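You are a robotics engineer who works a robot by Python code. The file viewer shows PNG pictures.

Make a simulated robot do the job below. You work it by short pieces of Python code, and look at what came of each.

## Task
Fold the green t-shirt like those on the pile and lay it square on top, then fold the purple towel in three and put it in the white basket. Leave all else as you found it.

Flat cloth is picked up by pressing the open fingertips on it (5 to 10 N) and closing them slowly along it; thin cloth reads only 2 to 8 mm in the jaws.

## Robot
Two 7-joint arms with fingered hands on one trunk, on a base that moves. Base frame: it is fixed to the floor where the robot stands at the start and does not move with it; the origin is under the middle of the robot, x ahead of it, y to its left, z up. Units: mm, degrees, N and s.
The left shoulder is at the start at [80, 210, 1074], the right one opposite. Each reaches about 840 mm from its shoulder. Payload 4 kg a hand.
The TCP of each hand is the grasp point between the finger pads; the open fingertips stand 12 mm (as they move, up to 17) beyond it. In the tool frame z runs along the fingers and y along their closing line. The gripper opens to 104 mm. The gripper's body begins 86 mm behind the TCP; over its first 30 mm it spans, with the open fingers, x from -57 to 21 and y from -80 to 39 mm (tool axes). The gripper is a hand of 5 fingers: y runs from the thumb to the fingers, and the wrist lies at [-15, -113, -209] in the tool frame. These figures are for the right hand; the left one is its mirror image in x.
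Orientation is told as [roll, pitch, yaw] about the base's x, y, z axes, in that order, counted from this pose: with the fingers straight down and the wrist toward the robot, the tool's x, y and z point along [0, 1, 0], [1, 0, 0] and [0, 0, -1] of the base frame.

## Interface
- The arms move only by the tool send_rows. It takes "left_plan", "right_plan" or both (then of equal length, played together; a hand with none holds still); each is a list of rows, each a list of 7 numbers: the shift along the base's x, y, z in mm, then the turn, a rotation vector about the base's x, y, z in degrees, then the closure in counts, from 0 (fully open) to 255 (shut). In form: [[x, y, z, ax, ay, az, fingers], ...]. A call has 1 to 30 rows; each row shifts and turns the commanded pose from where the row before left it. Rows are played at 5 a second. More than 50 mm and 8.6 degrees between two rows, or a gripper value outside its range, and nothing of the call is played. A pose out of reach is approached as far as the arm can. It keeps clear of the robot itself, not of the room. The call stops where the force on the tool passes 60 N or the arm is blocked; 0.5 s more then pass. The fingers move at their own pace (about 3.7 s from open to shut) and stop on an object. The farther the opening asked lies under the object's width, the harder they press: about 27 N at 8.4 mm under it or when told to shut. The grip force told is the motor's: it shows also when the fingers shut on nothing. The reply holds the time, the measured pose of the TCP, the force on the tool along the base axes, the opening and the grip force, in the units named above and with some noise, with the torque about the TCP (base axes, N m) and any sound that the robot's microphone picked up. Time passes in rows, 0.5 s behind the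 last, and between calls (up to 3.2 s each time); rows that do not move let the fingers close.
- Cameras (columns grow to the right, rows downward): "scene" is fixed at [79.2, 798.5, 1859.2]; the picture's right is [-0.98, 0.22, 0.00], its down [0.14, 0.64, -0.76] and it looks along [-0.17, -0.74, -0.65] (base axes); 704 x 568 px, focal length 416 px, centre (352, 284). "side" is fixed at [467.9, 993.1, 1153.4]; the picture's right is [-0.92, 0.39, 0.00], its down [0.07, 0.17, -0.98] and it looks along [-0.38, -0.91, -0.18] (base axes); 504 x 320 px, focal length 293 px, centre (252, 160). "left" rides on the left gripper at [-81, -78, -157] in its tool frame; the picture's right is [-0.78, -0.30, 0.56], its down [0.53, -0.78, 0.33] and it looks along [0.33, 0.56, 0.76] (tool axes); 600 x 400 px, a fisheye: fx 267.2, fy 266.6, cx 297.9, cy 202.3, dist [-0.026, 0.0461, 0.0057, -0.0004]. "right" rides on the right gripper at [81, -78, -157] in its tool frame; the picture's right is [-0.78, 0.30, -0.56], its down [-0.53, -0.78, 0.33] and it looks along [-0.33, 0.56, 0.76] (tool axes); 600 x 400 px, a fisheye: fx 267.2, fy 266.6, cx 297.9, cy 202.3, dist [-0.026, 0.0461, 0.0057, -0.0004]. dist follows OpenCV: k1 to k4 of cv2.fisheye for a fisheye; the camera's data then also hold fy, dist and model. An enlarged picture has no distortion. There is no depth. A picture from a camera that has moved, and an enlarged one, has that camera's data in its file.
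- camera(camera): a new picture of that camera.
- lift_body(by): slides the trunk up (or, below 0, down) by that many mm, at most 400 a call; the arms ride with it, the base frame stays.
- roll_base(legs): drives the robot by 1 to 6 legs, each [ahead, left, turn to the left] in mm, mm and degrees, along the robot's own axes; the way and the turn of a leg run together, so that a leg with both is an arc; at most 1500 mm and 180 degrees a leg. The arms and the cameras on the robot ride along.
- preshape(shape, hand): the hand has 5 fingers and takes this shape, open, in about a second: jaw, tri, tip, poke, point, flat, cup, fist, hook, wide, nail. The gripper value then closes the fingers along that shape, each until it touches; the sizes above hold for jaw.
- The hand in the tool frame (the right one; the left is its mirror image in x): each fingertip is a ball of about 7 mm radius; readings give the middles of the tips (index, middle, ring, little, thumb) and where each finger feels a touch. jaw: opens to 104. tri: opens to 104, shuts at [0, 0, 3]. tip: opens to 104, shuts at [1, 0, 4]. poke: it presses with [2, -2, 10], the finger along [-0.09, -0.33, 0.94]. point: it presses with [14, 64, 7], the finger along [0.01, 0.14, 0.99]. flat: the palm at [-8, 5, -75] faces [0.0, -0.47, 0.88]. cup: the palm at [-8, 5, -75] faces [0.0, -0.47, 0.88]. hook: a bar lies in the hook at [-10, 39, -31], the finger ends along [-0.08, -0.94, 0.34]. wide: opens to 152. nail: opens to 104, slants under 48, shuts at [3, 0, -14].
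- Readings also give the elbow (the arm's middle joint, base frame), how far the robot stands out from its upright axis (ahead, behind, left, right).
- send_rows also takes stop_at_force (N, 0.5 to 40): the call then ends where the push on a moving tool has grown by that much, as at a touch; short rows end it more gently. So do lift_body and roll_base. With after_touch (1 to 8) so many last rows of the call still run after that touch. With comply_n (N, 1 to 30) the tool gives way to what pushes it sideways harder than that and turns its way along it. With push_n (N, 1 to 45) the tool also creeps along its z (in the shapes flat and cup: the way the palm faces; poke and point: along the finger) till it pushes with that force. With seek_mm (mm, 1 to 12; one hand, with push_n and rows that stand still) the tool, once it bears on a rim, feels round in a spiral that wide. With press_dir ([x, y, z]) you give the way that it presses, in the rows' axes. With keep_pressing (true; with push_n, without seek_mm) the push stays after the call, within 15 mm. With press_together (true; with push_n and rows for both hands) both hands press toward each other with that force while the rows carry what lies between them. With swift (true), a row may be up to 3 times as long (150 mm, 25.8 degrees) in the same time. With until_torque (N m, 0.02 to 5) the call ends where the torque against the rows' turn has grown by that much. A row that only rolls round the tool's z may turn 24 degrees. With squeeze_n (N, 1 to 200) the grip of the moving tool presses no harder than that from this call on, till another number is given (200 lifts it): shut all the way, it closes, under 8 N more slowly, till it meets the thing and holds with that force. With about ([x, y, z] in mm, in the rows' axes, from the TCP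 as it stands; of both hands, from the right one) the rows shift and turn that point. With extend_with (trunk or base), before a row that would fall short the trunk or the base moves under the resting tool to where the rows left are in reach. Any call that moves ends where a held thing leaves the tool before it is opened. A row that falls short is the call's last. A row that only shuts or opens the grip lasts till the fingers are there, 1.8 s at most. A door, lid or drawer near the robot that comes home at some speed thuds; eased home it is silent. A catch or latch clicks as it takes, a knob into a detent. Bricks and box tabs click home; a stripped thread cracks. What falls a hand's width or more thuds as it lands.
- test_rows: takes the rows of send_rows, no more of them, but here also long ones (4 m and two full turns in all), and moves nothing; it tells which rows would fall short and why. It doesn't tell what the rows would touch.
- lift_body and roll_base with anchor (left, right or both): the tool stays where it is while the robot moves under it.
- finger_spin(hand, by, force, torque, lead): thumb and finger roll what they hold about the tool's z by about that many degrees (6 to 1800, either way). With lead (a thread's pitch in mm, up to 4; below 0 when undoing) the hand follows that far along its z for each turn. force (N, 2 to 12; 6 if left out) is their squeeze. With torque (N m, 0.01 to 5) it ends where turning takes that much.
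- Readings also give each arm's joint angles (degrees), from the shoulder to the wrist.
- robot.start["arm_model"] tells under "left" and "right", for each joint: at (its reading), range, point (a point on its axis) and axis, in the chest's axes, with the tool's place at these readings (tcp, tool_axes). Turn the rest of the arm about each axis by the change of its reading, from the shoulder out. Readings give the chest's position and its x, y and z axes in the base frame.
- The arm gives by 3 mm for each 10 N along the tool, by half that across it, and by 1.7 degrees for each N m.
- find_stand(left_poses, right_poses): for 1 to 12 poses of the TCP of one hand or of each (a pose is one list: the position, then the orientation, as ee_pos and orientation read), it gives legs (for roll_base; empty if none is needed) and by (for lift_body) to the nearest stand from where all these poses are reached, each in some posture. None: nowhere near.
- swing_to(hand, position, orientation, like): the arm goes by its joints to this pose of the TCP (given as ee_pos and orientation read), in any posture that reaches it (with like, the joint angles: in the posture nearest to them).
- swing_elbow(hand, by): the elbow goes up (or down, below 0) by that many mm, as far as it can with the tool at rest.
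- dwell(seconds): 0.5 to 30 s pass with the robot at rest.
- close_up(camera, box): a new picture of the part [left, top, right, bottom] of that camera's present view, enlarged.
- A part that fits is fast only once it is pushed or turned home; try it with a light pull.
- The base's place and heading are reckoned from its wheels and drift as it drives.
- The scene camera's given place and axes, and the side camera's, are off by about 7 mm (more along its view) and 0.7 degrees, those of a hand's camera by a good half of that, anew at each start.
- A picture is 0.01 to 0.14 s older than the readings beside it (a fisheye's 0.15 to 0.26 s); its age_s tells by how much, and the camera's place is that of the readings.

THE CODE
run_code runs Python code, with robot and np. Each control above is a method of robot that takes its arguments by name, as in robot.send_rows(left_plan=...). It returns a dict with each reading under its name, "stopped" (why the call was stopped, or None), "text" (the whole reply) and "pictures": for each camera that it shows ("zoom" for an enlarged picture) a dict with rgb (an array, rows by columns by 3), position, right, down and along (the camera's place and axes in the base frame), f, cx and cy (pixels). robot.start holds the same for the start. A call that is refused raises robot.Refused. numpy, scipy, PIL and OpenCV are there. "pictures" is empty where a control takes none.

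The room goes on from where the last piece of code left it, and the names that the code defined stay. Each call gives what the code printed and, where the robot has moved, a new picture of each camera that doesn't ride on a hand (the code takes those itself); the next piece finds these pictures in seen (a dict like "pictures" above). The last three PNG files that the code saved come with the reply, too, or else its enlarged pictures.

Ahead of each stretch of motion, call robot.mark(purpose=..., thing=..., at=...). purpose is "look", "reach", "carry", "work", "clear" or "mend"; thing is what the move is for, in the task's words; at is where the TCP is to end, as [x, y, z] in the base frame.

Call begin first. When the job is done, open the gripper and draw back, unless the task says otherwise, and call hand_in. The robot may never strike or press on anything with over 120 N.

Request:
begin()

```text
The code runs in /workdir/runs/start0.
time: 0.0
left_ee_pos: [514.8, -27.2, 949.5]
left_orientation: [0.1, 0.1, 0.0]
left_contact_force: [0.0, 0.0, 0.0]
left_wrist_torque: [0.0, 0.0, 0.0]
left_opening: 103.6
left_grasp_force: 0.3
left_shape: jaw
left_fingertips: [[-5.9, 57.6, 2.7], [11.1, 59.2, 3.6], [28.4, 60.5, 0.1], [43.3, 56.7, -19.8], [0.2, -58.8, 2.0]]
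left_joint angles: [-62.3, 66.8, 40.1, 89.7, -54.7, -97.5, -1.5]
left_elbow: [194.0, -35.0, 942.0]
right_ee_pos: [430.2, -399.7, 918.1]
right_orientation: [0.0, 0.0, 0.0]
right_contact_force: [0.0, 0.0, 0.0]
right_wrist_torque: [0.0, 0.0, 0.0]
right_opening: 103.6
right_grasp_force: 0.1
right_shape: jaw
right_fingertips: [[5.5, 58.1, 3.1], [-11.6, 58.7, 3.6], [-27.4, 59.5, -0.2], [-43.2, 56.0, -18.7], [0.9, -58.3, 2.4]]
right_joint angles: [79.9, 60.4, -49.5, 109.3, 61.6, -97.3, 6.4]
right_elbow: [110.0, -463.0, 915.0]
trunk travel left (down, up): [-449.0, 391.0]
robot x, y, heading: [1.3, 2.0, 0.0]
stands out: [590.0, 270.0, 300.0, 530.0]
chest position: [2.3, -2.0, 1073.8]
chest axes: [[1.0, 0.0, -0.0021], [0.0, 1.0, 0.0019], [0.0021, -0.0019, 1.0]]
at 0 s; pictures: scene, side
```

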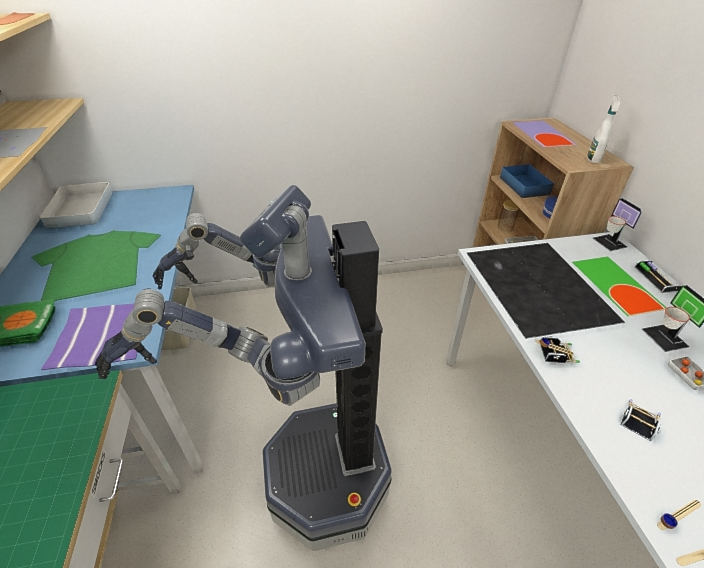

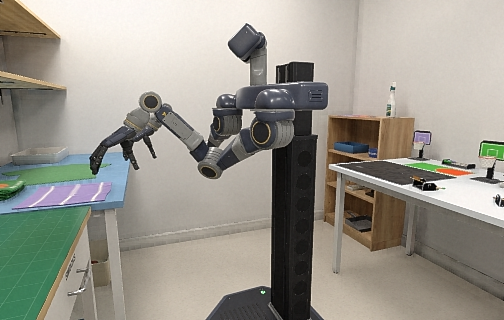

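```python
from PIL import Image
import json
print(robot.start.keys())
print({k:v for k,v in robot.start.items() if k not in('pictures','text')})
def save(p,name,scale=1):
    im=Image.fromarray(p['rgb'])
    if scale!=1: im=im.resize((int(im.width*scale),int(im.height*scale)),Image.LANCZOS)
    im.save(name)
z1=robot.close_up(camera='scene',box=[0,170,220,390])
print(z1['text'])
print({k:(v if k!='rgb' else v.shape) for k,v in z1['pictures']['zoom'].items()})
save(z1['pictures']['zoom'],'z1.png')
l=robot.camera(camera='left'); r=robot.camera(camera='right')
print({k:(v if k!='rgb' else v.shape) for k,v in l['pictures']['left'].items()})
save(l['pictures']['left'],'l.png',1.6);save(r['pictures']['right'],'r.png',1.6)
```

```text
dict_keys(['stopped', 'text', 'time', 'left_ee_pos', 'left_orientation', 'left_contact_force', 'left_wrist_torque', 'left_opening', 'left_grasp_force', 'left_shape', 'left_fingertips', 'left_joint angles', 'left_elbow', 'right_ee_pos', 'right_orientation', 'right_contact_force', 'right_wrist_torque', 'right_opening', 'right_grasp_force', 'right_shape', 'right_fingertips', 'right_joint angles', 'right_elbow', 'trunk travel left (down, up)', 'robot x, y, heading', 'stands out', 'chest position', 'chest axes', 'pictures', 'arm_model'])
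{'stopped': None, 'time': 0.0, 'left_ee_pos': [514.8, -27.2, 949.5], 'left_orientation': [0.1, 0.1, 0.0], 'left_contact_force': [0.0, 0.0, 0.0], 'left_wrist_torque': [0.0, 0.0, 0.0], 'left_opening': 103.6, 'left_grasp_force': 0.3, 'left_shape': 'jaw', 'left_fingertips': [[-5.9, 57.6, 2.7], [11.1, 59.2, 3.6], [28.4, 60.5, 0.1], [43.3, 56.7, -19.8], [0.2, -58.8, 2.0]], 'left_joint angles': [-62.3, 66.8, 40.1, 89.7, -54.7, -97.5, -1.5], 'left_elbow': [194.0, -35.0, 942.0], 'right_ee_pos': [430.2, -399.7, 918.1], 'right_orientation': [0.0, 0.0, 0.0], 'right_contact_force': [0.0, 0.0, 0.0], 'right_wrist_torque': [0.0, 0.0, 0.0], 'right_opening': 103.6, 'right_grasp_force': 0.1, 'right_shape': 'jaw', 'right_fingertips': [[5.5, 58.1, 3.1], [-11.6, 58.7, 3.6], [-27.4, 59.5, -0.2], [-43.2, 56.0, -18.7], [0.9, -58.3, 2.4]], 'right_joint angles': [79.9, 60.4, -49.5, 109.3, 61.6, -97.3, 6.4], 'right_elbow': [110.0, -463.0, 915.0], 'trunk travel left (down, up)': [-449.0, 391.0], 'robot x, y, heading': [1.3, 2.0, 0.0], 'stands out': [590.0, 270.0, 300.0, 530.0], 'chest position': [2.3, -2.0, 1073.8], 'chest axes': [[1.0, 0.0, -0.0021], [0.0, 1.0, 0.0019], [0.0021, -0.0019, 1.0]], 'arm_model': {'left': {'at': [-62.32, 66.79, 40.08, 89.68, -54.7, -97.5, -1.54], 'range': [[-107.0, 107.0], [-66.0, 124.0], [-147.0, 147.0], [2.0, 147.0], [-164.0, 164.0], [-115.0, 115.0], [-172.0, 172.0]], 'point': [[77.6, 212.1, 69.9], [77.8, 212.0, -0.1], [116.3, 138.7, -35.4], [191.9, -33.0, -131.7], [251.7, -14.0, -56.4], [396.8, -8.1, 86.9], [439.0, -8.2, 31.1]], 'axis': [[-0.0021, 0.0019, 1.0], [-0.8856, -0.4645, -0.001], [-0.4277, 0.8146, 0.3917], [-0.5609, -0.579, 0.5917], [-0.7112, -0.0289, -0.7024], [0.0218, -0.9996, 0.019], [-0.6039, 0.002, 0.7971]], 'slides': [False, False, False, False, False,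 False, False], 'tcp': [510.8, -23.6, -122.0], 'tool_axes': [[-0.0004, 1.0, -0.0028], [1.0, 0.0004, 0.0026], [0.0026, -0.0028, -1.0]]}, 'right': {'at': [79.88, 60.45, -49.53, 109.26, 61.62, -97.32, 6.37], 'range': [[-107.0, 107.0], [-66.0, 124.0], [-147.0, 147.0], [2.0, 147.0], [-164.0, 164.0], [-115.0, 115.0], [-172.0, 172.0]], 'point': [[77.6, -207.9, 70.7], [77.8, -208.0, 0.7], [91.6, -285.1, -43.6], [107.8, -461.6, -158.1], [167.6, -433.4, -85.6], [312.1, -410.4, 56.6], [354.4, -410.7, 0.8]], 'axis': [[0.0021, -0.0019, -1.0], [-0.9844, -0.1757, -0.0017], [0.1539, -0.8573, -0.4913], [-0.5744, -0.4822, 0.6615], [0.7082, 0.1125, 0.697], [0.0882, -0.9936, 0.0708], [0.6047, -0.0031, -0.7965]], 'slides': [False, False, False, False, False, False, False], 'tcp': [426.3, -396.2, -152.3], 'tool_axes': [[0.0001, 1.0, -0.0038], [1.0, -0.0001, 0.0036], [0.0036, -0.0038, -1.0]]}}}
2.58 times; it has an f, cx and cy of its own
{'position': array([  79.2,  798.5, 1859.2]), 'right': array([-0.9758,  0.2188,  0.    ]), 'down': array([ 0.143 ,  0.6377, -0.7569]), 'along': array([-0.1656, -0.7385, -0.6536]), 'f': 1072.8, 'cx': 908.8, 'cy': 294.3, 'age_s': 0.092, 'rgb': (568, 704, 3)}
{'position': array([ 437. , -108.3, 1107.1]), 'right': array([-0.2958, -0.7759, -0.5572]), 'down': array([-0.7776,  0.5344, -0.3313]), 'along': array([ 0.5549,  0.3353, -0.7614]), 'f': 267.2, 'cx': 297.9, 'cy': 202.3, 'fy': 266.6, 'dist': array([-0.026 ,  0.0461,  0.0057, -0.0004]), 'model': 'fisheye', 'age_s': 0.214, 'rgb': (400, 600, 3)}
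at 0 s; pictures: z1.png, l.png, r.png
```

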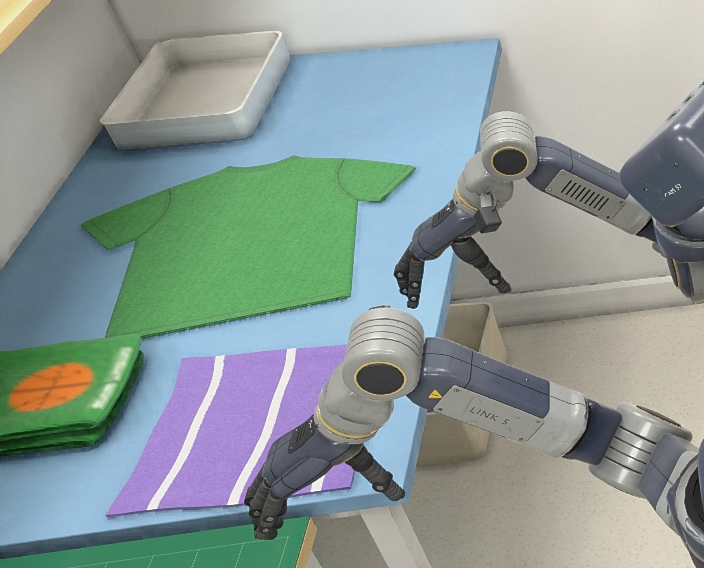

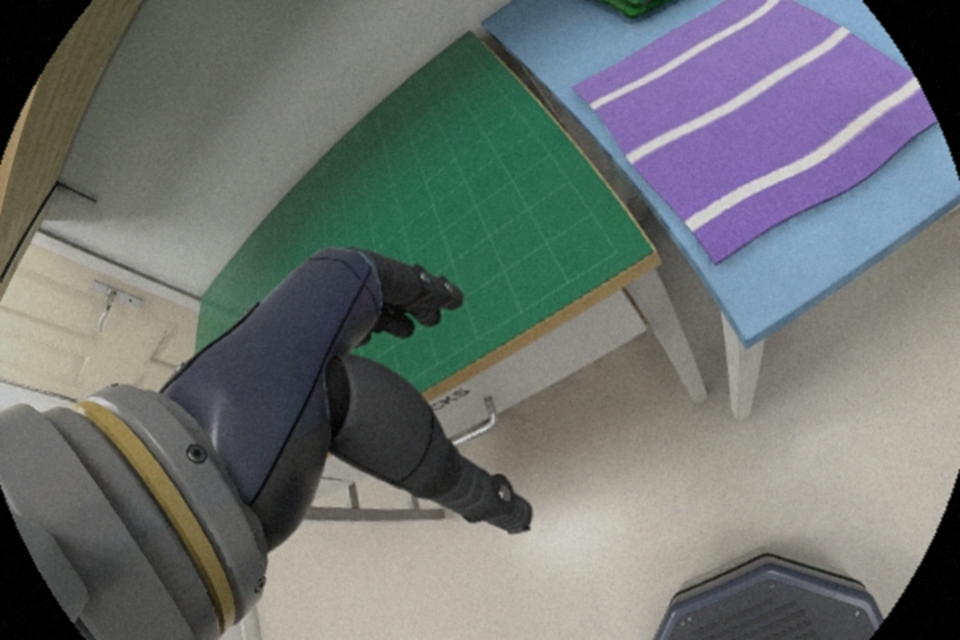

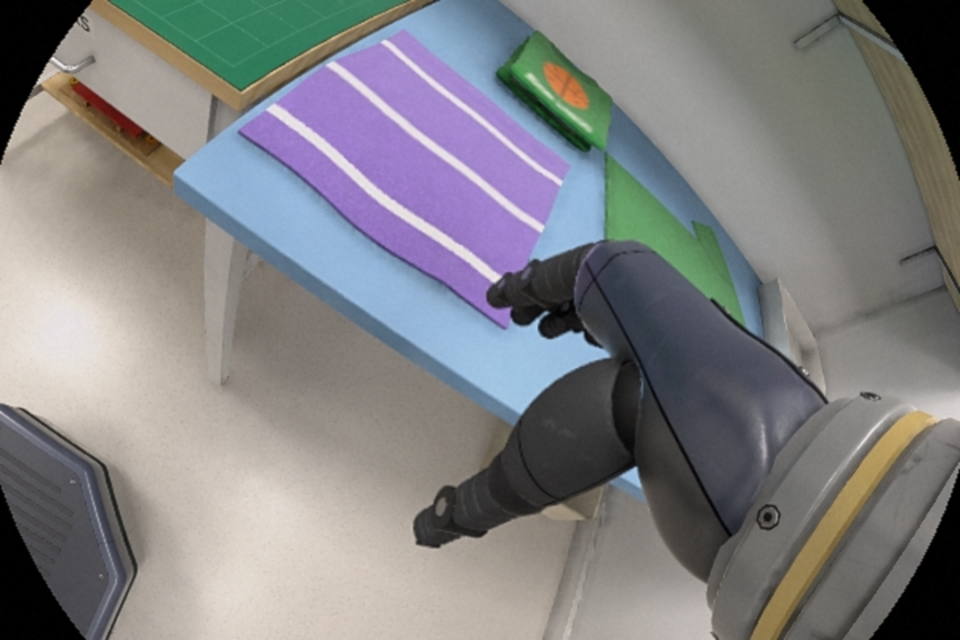

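```python
S0=robot.start['pictures']
L0=l['pictures']['left'];R0=r['pictures']['right']
z2=robot.close_up(camera='scene',box=[0,285,80,355]); save(z2['pictures']['zoom'],'z2.png',1.4)
z3=robot.close_up(camera='side',box=[0,140,130,220]); save(z3['pictures']['zoom'],'z3.png',2.2)
z4=robot.close_up(camera='right',box=[290,0,410,110]); save(z4['pictures']['zoom'],'z4.png',1.6)
for z in (z2,z3,z4):
    print(z['text'],{k:(v if k!='rgb' else v.shape) for k,v in z['pictures']['zoom'].items()})
```

```text
8.11 times; it has an f, cx and cy of its own {'position': array([  79.2,  798.5, 1859.2]), 'right': array([-0.9758,  0.2188,  0.    ]), 'down': array([ 0.143 ,  0.6377, -0.7569]), 'along': array([-0.1656, -0.7385, -0.6536]), 'f': 3371.7, 'cx': 2856.2, 'cy': -8.1, 'age_s': 0.092, 'rgb': (568, 704, 3)}
3.88 times; it has an f, cx and cy of its own {'position': array([ 467.9,  993.1, 1153.4]), 'right': array([-0.9216,  0.3881,  0.    ]), 'down': array([ 0.0717,  0.1703, -0.9828]), 'along': array([-0.3814, -0.9057, -0.1848]), 'f': 1137.6, 'cx': 977.0, 'cy': 82.5, 'age_s': 0.041, 'rgb': (320, 504, 3)}
3.43 times; it has an f, cx and cy of its own {'position': array([ 352.1, -318.7, 1074.7]), 'right': array([ 0.2963, -0.776 ,  0.5567]), 'down': array([-0.7766, -0.5351, -0.3326]), 'along': array([ 0.5561, -0.3338, -0.7612]), 'f': 916.0, 'cx': 59.2, 'cy': 931.2, 'age_s': 0.213, 'rgb': (600, 600, 3)}
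at 0 s; pictures: z2.png, z3.png, z4.png
```

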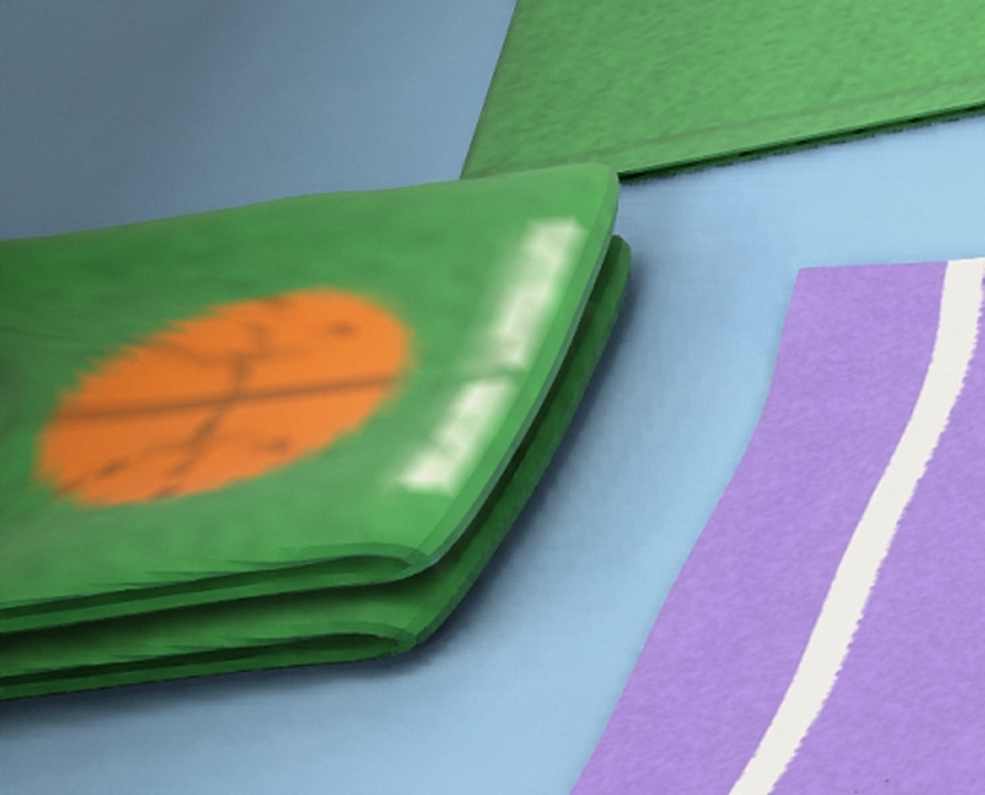

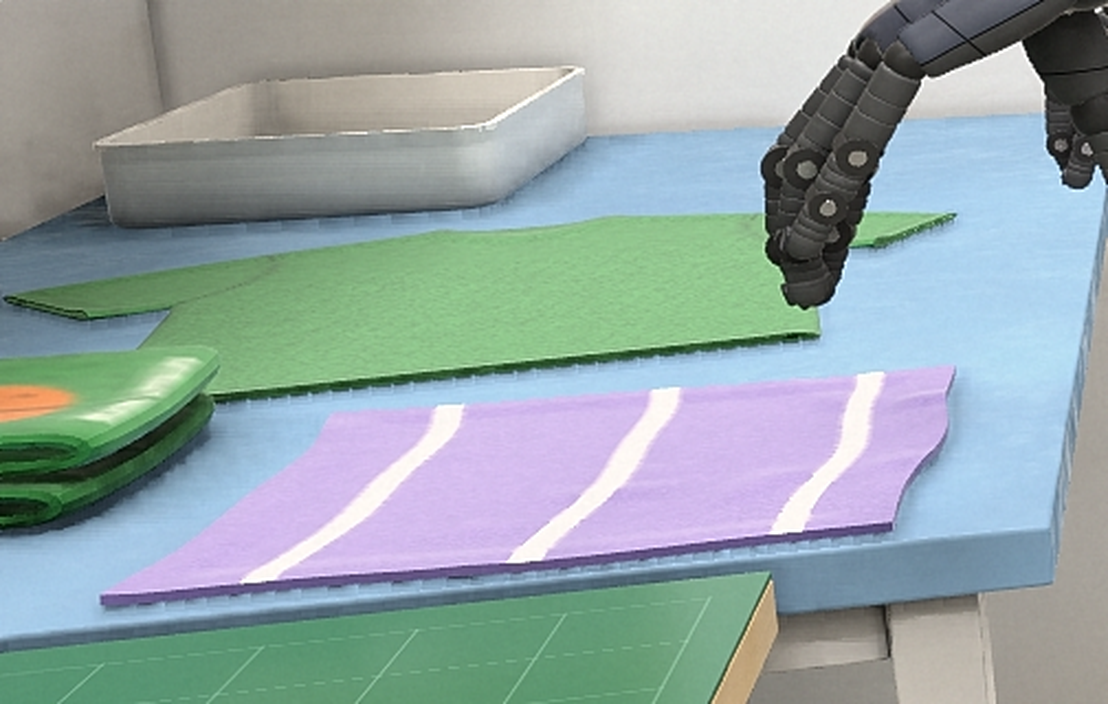

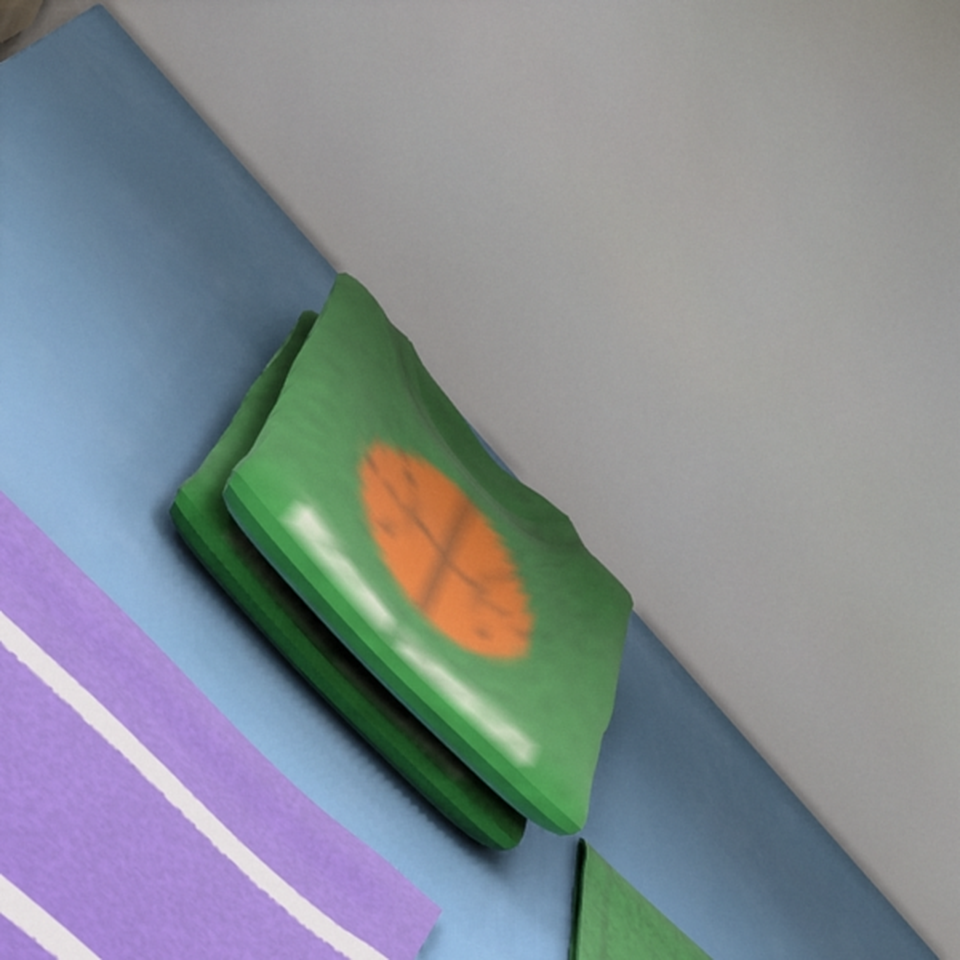

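```python
import cv2
def ray(p,u,v):
    if p.get('model')=='fisheye':
        K=np.array([[p['f'],0,p['cx']],[0,p['fy'],p['cy']],[0,0,1.]])
        x=(u-p['cx'])/p['f'];y=(v-p['cy'])/p['fy']; rd=np.hypot(x,y); k=p['dist']; th=rd
        for _ in range(20):
            f=th*(1+k[0]*th**2+k[1]*th**4+k[2]*th**6+k[3]*th**8)-rd
            df=1+3*k[0]*th**2+5*k[1]*th**4+7*k[2]*th**6+9*k[3]*th**8
            th-=f/df
        c=np.array([np.sin(th)*x/max(rd,1e-9),np.sin(th)*y/max(rd,1e-9),np.cos(th)])
    else:
        c=np.array([(u-p['cx'])/p['f'],(v-p['cy'])/p.get('fy',p['f']),1.])
    d=c[0]*np.array(p['right'])+c[1]*np.array(p['down'])+c[2]*np.array(p['along'])
    return np.array(p['position'],float),d/np.linalg.norm(d)
def proj(p,X):
    X=np.atleast_2d(X)-np.array(p['position'])
    x=X@np.array(p['right']);y=X@np.array(p['down']);z=X@np.array(p['along'])
    if p.get('model')=='fisheye':
        r=np.hypot(x,y);th=np.arctan2(r,z);k=p['dist']
        td=th*(1+k[0]*th**2+k[1]*th**4+k[2]*th**6+k[3]*th**8)
        return np.stack([p['cx']+p['f']*td*x/np.maximum(r,1e-9),p['cy']+p['fy']*td*y/np.maximum(r,1e-9)],1)
    z=np.where(z>1,z,np.nan)
    return np.stack([p['cx']+p['f']*x/z,p['cy']+p.get('fy',p['f'])*y/z],1)
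def onz(p,u,v,z):
    o,d=ray(p,u,v); return o+d*(z-o[2])/d[2]
def tri(obs):
    A=np.zeros((3,3));b=np.zeros(3);rs=[]
    for p,u,v in obs:
        o,d=ray(p,u,v);M=np.eye(3)-np.outer(d,d);A+=M;b+=M@o;rs.append((o,M))
    X=np.linalg.solve(A,b)
    return X.round(1),[round(float(np.linalg.norm(M@(X-o))),1) for o,M in rs]
Z1=z1['pictures']['zoom'];Z2=z2['pictures']['zoom'];Z3=z3['pictures']['zoom'];Z4=z4['pictures']['zoom']
print('towel near-left',tri([(L0,717/1.6,263/1.6),(R0,239/1.6,131/1.6),(Z3,893/2.2,524/2.2)]))
print('towel far-left',tri([(L0,573/1.6,89/1.6),(R0,405/1.6,30/1.6),(Z3,101/2.2,595/2.2),(Z1,107,514)]))
print('towel far-right',tri([(R0,570/1.6,166/1.6),(Z3,331/2.2,412/2.2),(Z1,183,358)]))
print('towel near-right',tri([(R0,507/1.6,326/1.6),(Z3,955/2.2,366/2.2)]))
print('table corner',tri([(L0,746/1.6,342/1.6),(R0,174/1.6,175/1.6),(Z3,1050/2.2,527/2.2)]))
print('shirt hem near',tri([(Z3,820/2.2,333/2.2),(Z1,351,295)]))
print('sleeve near',tri([(Z3,957/2.2,213/2.2),(Z1,416,166)]))
print('sleeve far',tri([(Z3,4/2.2,298/2.2),(Z1,81,225),(R0,692/1.6,221/1.6)]))
print('pile top right near',tri([(Z4,578/1.6,828/1.6),(Z2,612/1.4,168/1.4),(Z3,215/2.2,350/2.2)]))
print('pile top left near',tri([(Z4,228/1.6,480/1.6),(Z2,422/1.4,555/1.4)]))
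print('ball',tri([(Z4,447/1.6,553/1.6),(Z2,232/1.4,400/1.4)]))
```

```text
towel near-left (array([ 571.7, -180. ,  806.3]), [4.7, 2.4, 4.7])
towel far-left (array([ 850.5, -198.3,  810.4]), [4.6, 4.4, 3.0, 4.2])
towel far-right (array([ 837.2, -476.7,  810.5]), [3.8, 2.4, 2.3])
towel near-right (array([ 556.9, -460.4,  809.5]), [4.2, 4.2])
table corner (array([ 509.6, -165.7,  799.2]), [6.4, 3.9, 5.2])
shirt hem near (array([ 628.4, -571.6,  806.8]), [0.8, 0.8])
sleeve near (array([ 571.7, -904.5,  810.6]), [1.9, 1.9])
sleeve far (array([1069.8, -811.7,  814.1]), [2.5, 16.1, 16.5])
pile top right near (array([ 888.2, -504. ,  841.4]), [4.9, 2.9, 2.6])
pile top left near (array([ 888.3, -334.9,  842.2]), [1.8, 1.8])
ball (array([ 963. , -413.9,  846.2]), [3.4, 3.4])
at 0 s; pictures: none, as the robot has not moved
```

```python
from PIL import ImageDraw
def ortho(p,z,xr=(450,1200),yr=(-1400,-100),s=0.8,grid=100,name=None):
    # image: up = +x, left = +y
    W=int((yr[1]-yr[0])*s);H=int((xr[1]-xr[0])*s)
    Y=yr[1]-(np.arange(W)+.5)/s;X=xr[1]-(np.arange(H)+.5)/s
    YY,XX=np.meshgrid(Y,X)
    uv=proj(p,np.stack([XX.ravel(),YY.ravel(),np.full(XX.size,z)],1)).astype(np.float32)
    uv=np.nan_to_num(uv,nan=-10)
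    im=cv2.remap(p['rgb'],uv[:,0].reshape(H,W),uv[:,1].reshape(H,W),cv2.INTER_CUBIC)
    im=Image.fromarray(im);d=ImageDraw.Draw(im,'RGBA')
    if grid:
        for x in range(int(np.ceil(xr[0]/grid))*grid,xr[1]+1,grid):
            d.line([(0,(xr[1]-x)*s),(W,(xr[1]-x)*s)],fill=(255,255,0,90));d.text((2,(xr[1]-x)*s),str(x),fill=(255,0,0,255))
        for y in range(int(np.ceil(yr[0]/grid))*grid,yr[1]+1,grid):
            d.line([((yr[1]-y)*s,0),((yr[1]-y)*s,H)],fill=(255,255,0,90));d.text(((yr[1]-y)*s+2,2),str(y),fill=(255,0,0,255))
    if name: im.save(name)
    return im
ortho(Z1,808,name='o1.png',s=0.9)
z5=robot.close_up(camera='scene',box=[25,210,170,320]); Z5=z5['pictures']['zoom'];save(Z5,'z5.png',1.6)
ortho(Z4,845,xr=(830,1130),yr=(-560,-260),s=2.5,grid=50,name='o2.png')
```

```text
at 0 s; pictures: o1.png, z5.png, o2.png
```

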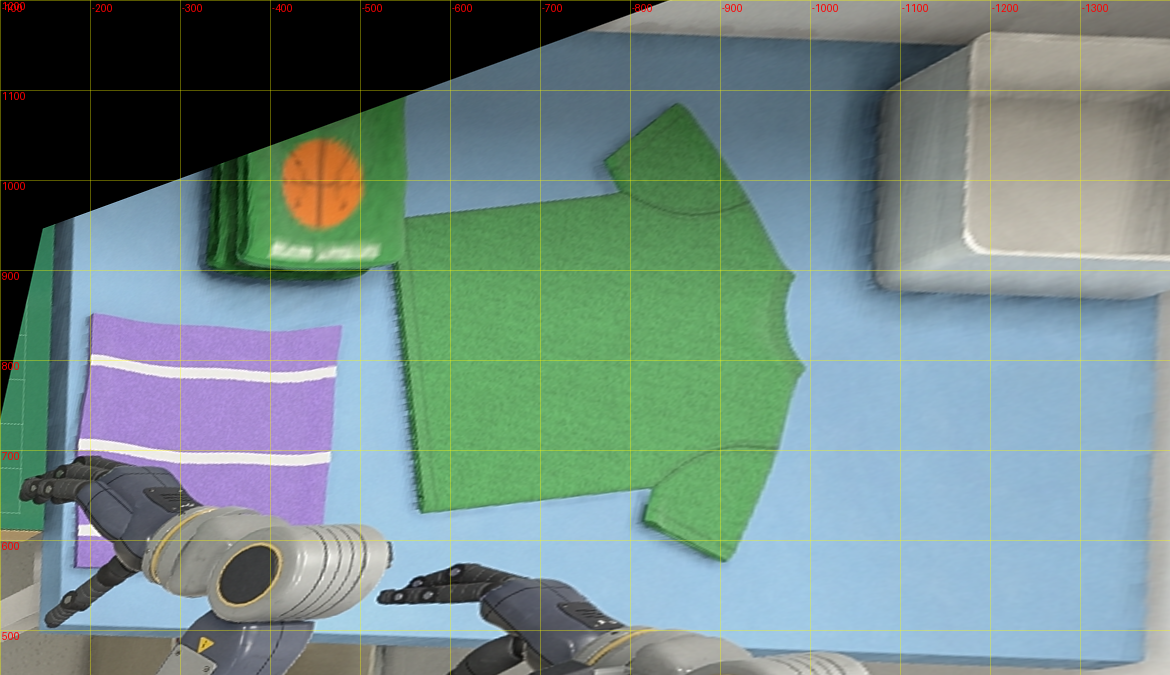

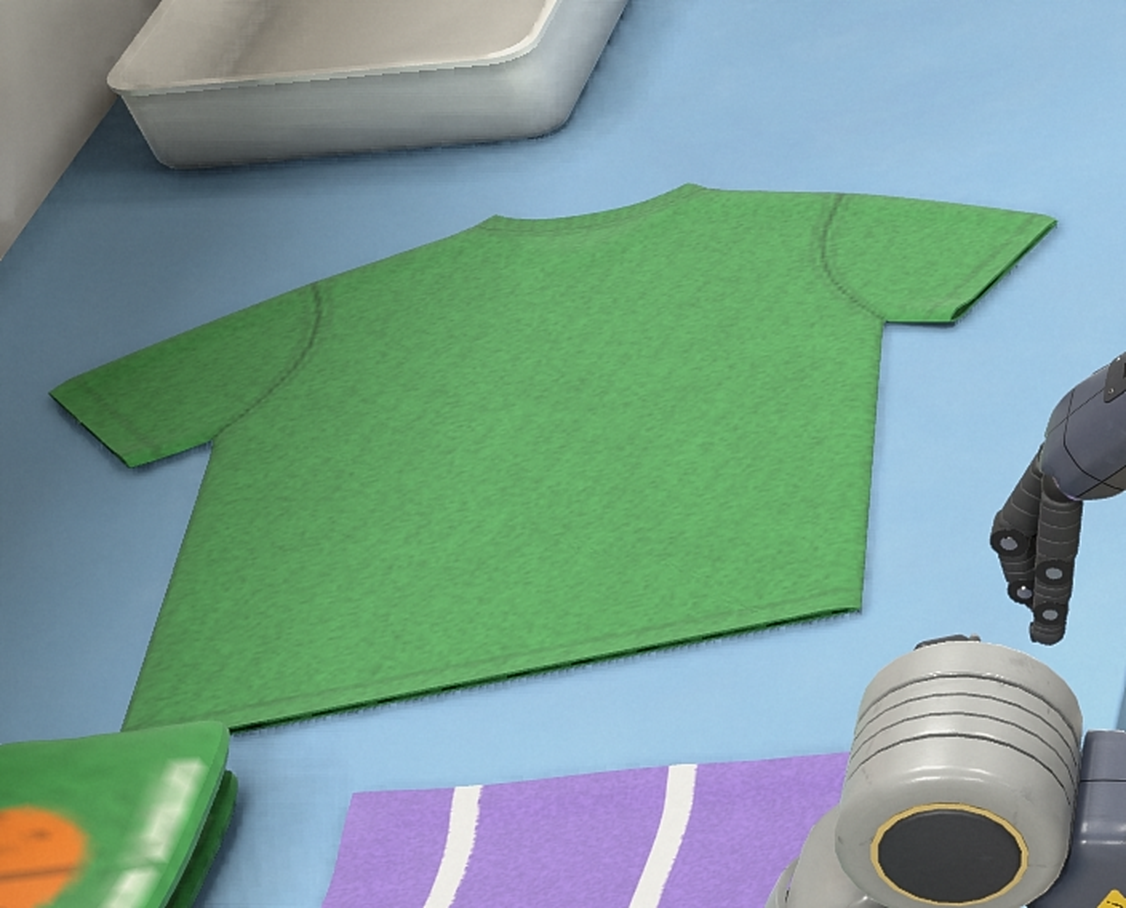

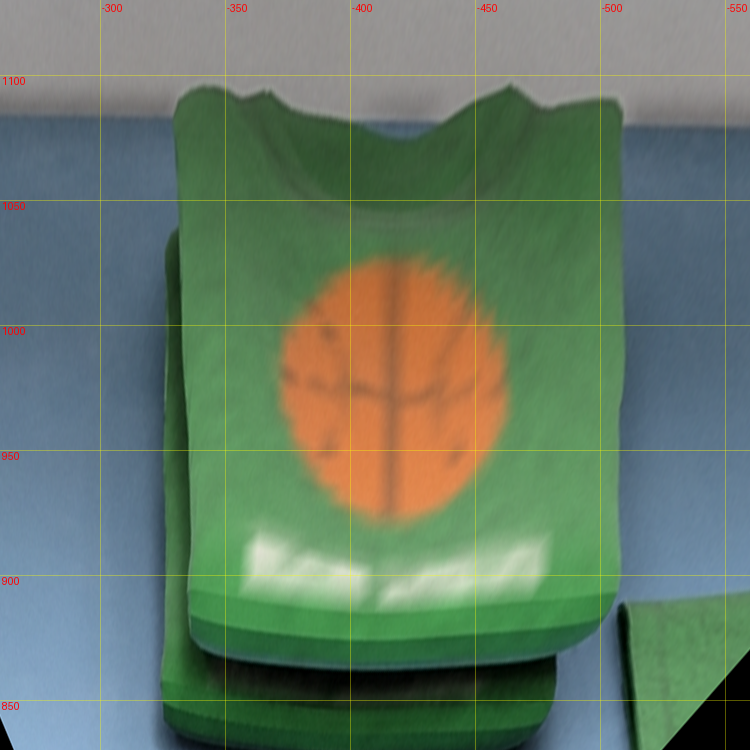

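```python
z6=robot.close_up(camera='scene',box=[100,270,300,520]); Z6=z6['pictures']['zoom'];save(Z6,'z6.png',1.5)
z7=robot.close_up(camera='side',box=[40,170,280,320]); Z7=z7['pictures']['zoom'];save(Z7,'z7.png',2)
z8=robot.close_up(camera='side',box=[0,0,200,180]); Z8=z8['pictures']['zoom'];save(Z8,'z8.png',2)
SC=S0['scene'];SD=S0['side']
print('shelf low corner',tri([(SC,83,99),(SD,66,85)]))
print('shelf up corner',tri([(SC,50,14),(SD,60,35)]))
```

```text
shelf low corner (array([  823.2, -1339.2,  1280.3]), [5.4, 5.4])
shelf up corner (array([  827. , -1359.8,  1596.3]), [6.8, 6.8])
at 0 s; pictures: z6.png, z7.png, z8.png
```

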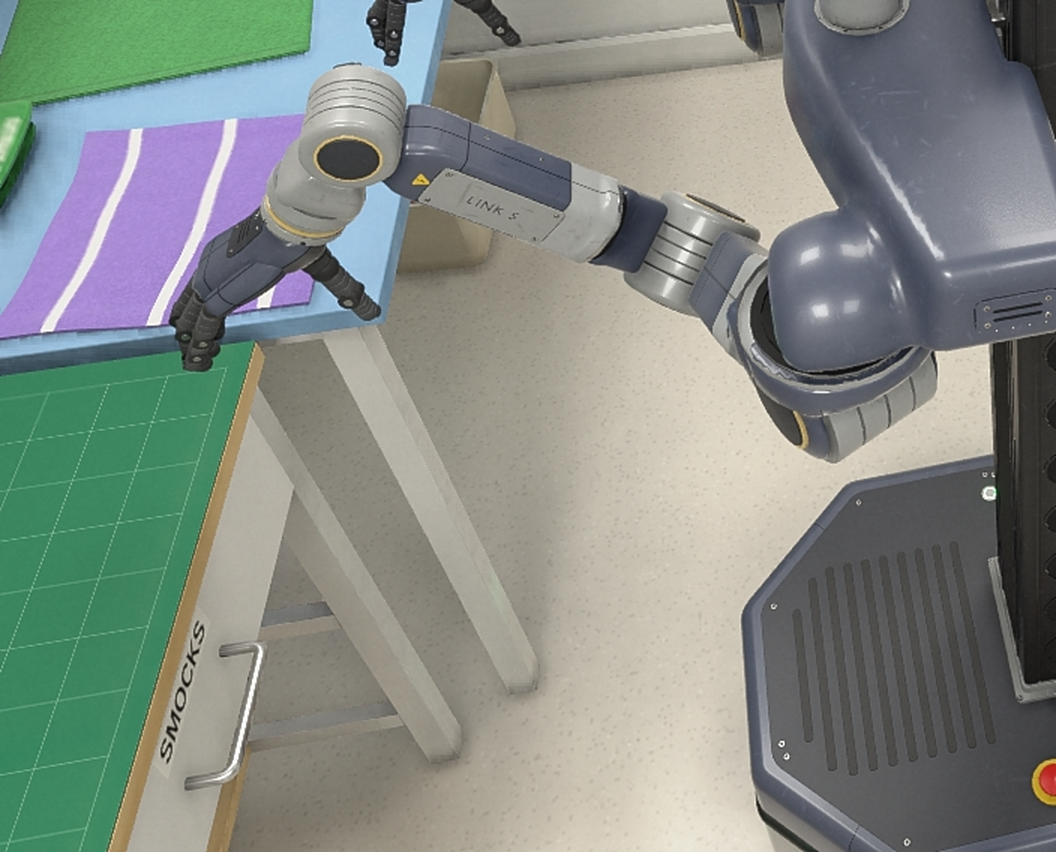

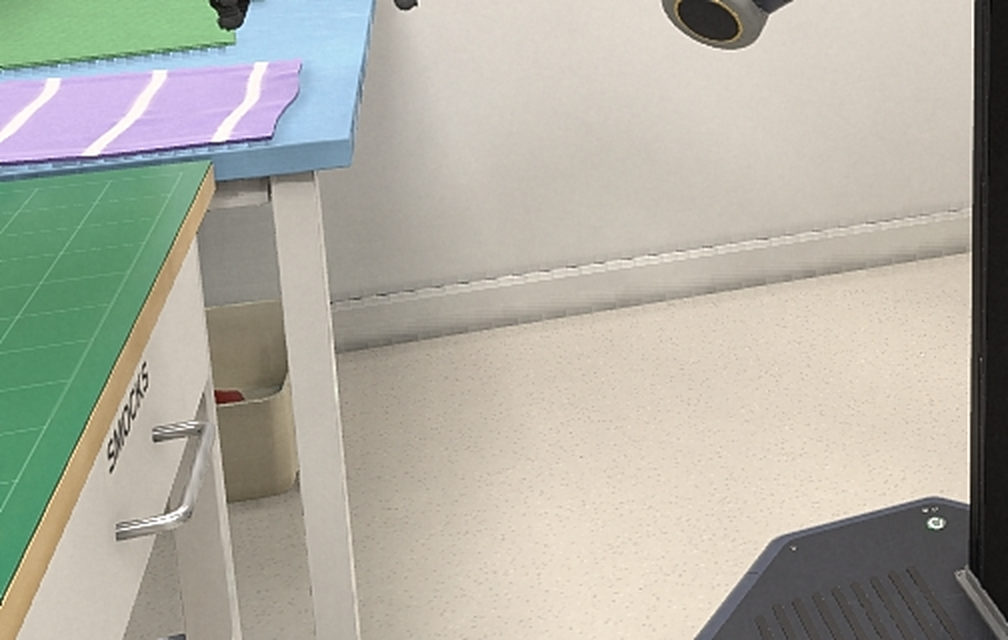

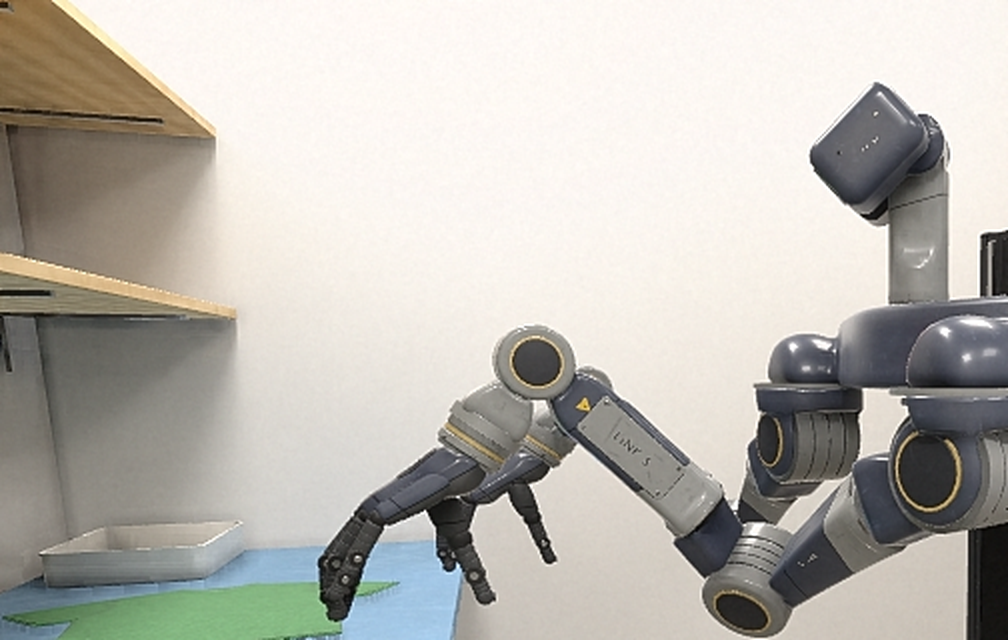

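```python
print('bin floor corner',onz(Z6,485/1.5,262/1.5,0),onz(Z7,293/2,492/2,0))
print('bin rim near',tri([(Z6,514/1.5,135/1.5),(Z7,288/2,392/2)]))
print('leg',onz(Z6,532/1.5,690/1.5,0),onz(Z6,455/1.5,760/1.5,0))
print('wall',onz(Z7,340/2,353/2,0),onz(Z7,965/2,254/2,0))
print('shelf',tri([(SC,83,99),(Z8,236/2,309/2)]),tri([(SC,50,14),(Z8,215/2,128/2)]))
print('shelf edge',onz(SC,0,182,1280))
# basket
print('rim near-front',tri([(Z1,250,104),(Z3,492/2.2,126/2.2)]))
print('rim near-back',tri([(Z1,101,121),(Z3,96/2.2,146/2.2)]))
print('rim far-front',tri([(Z1,283,33),(Z3,582/2.2,68/2.2)]))
print('rim far-back',tri([(Z1,160,42),(Z3,255/2.2,82/2.2)]))
for n,(u,v) in dict(hemN=(861,607),pitN=(884,320),slNlo=(955,320),slNhi=(1057,218),colN=(690,184),colF=(496,216),slFhi=(50,393),slFlo=(130,466),pitF=(212,441),shN=(840,194),shF=(317,282),sideF=(121,729),hemX=(232,728)).items():
    print(n,onz(Z5,u/1.6,v/1.6,808).round())
ortho(Z1,875,xr=(750,1200),yr=(-1450,-950),s=1.8,grid=50,name='o1.png')
ortho(R0,808,xr=(450,1150),yr=(-900,-100),s=1.2,grid=50,name='o2.png')
```

```text
bin floor corner [ 666.29852447 -965.16634548    0.        ] [ 651.29441941 -961.70035944    0.        ]
bin rim near (array([  658.8, -1300.4,   -12.1]), [18.5, 18.5])
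leg [ 5.51781487e+02 -1.87475861e+02 -2.27373675e-13] [ 642.76431164 -116.53491041    0.        ]
wall [  591.23834855 -1412.60998071     0.        ] [ -706.93055693 -1361.00757701     0.        ]
shelf (array([  829.6, -1367.4,  1271. ]), [1.8, 1.8]) (array([  828.8, -1372. ,  1593.7]), [4.3, 4.3])
shelf edge [ 854.24634511 -539.21950588 1280.        ]
rim near-front (array([  872.9, -1107.3,   857.5]), [5.0, 5.0])
rim near-back (array([ 1101.7, -1086.3,   863.9]), [0.3, 0.3])
rim far-front (array([  859.2, -1360.3,   867.7]), [0.6, 0.6])
rim far-back (array([ 1082.5, -1370.5,   868.2]), [0.6, 0.6])
hemN [ 629. -568.  808.]
pitN [ 656. -823.  808.]
slNlo [ 618. -815.  808.]
slNhi [ 575. -908.  808.]
colN [ 789. -992.  808.]
colF [ 892. -981.  808.]
slFhi [1084. -851.  808.]
slFlo [1021. -772.  808.]
pitF [ 986. -786.  808.]
shN [ 701. -962.  808.]
shF [ 974. -932.  808.]
sideF [ 958. -551.  808.]
hemX [ 907. -540.  808.]
at 0 s; pictures: o1.png, o2.png
```

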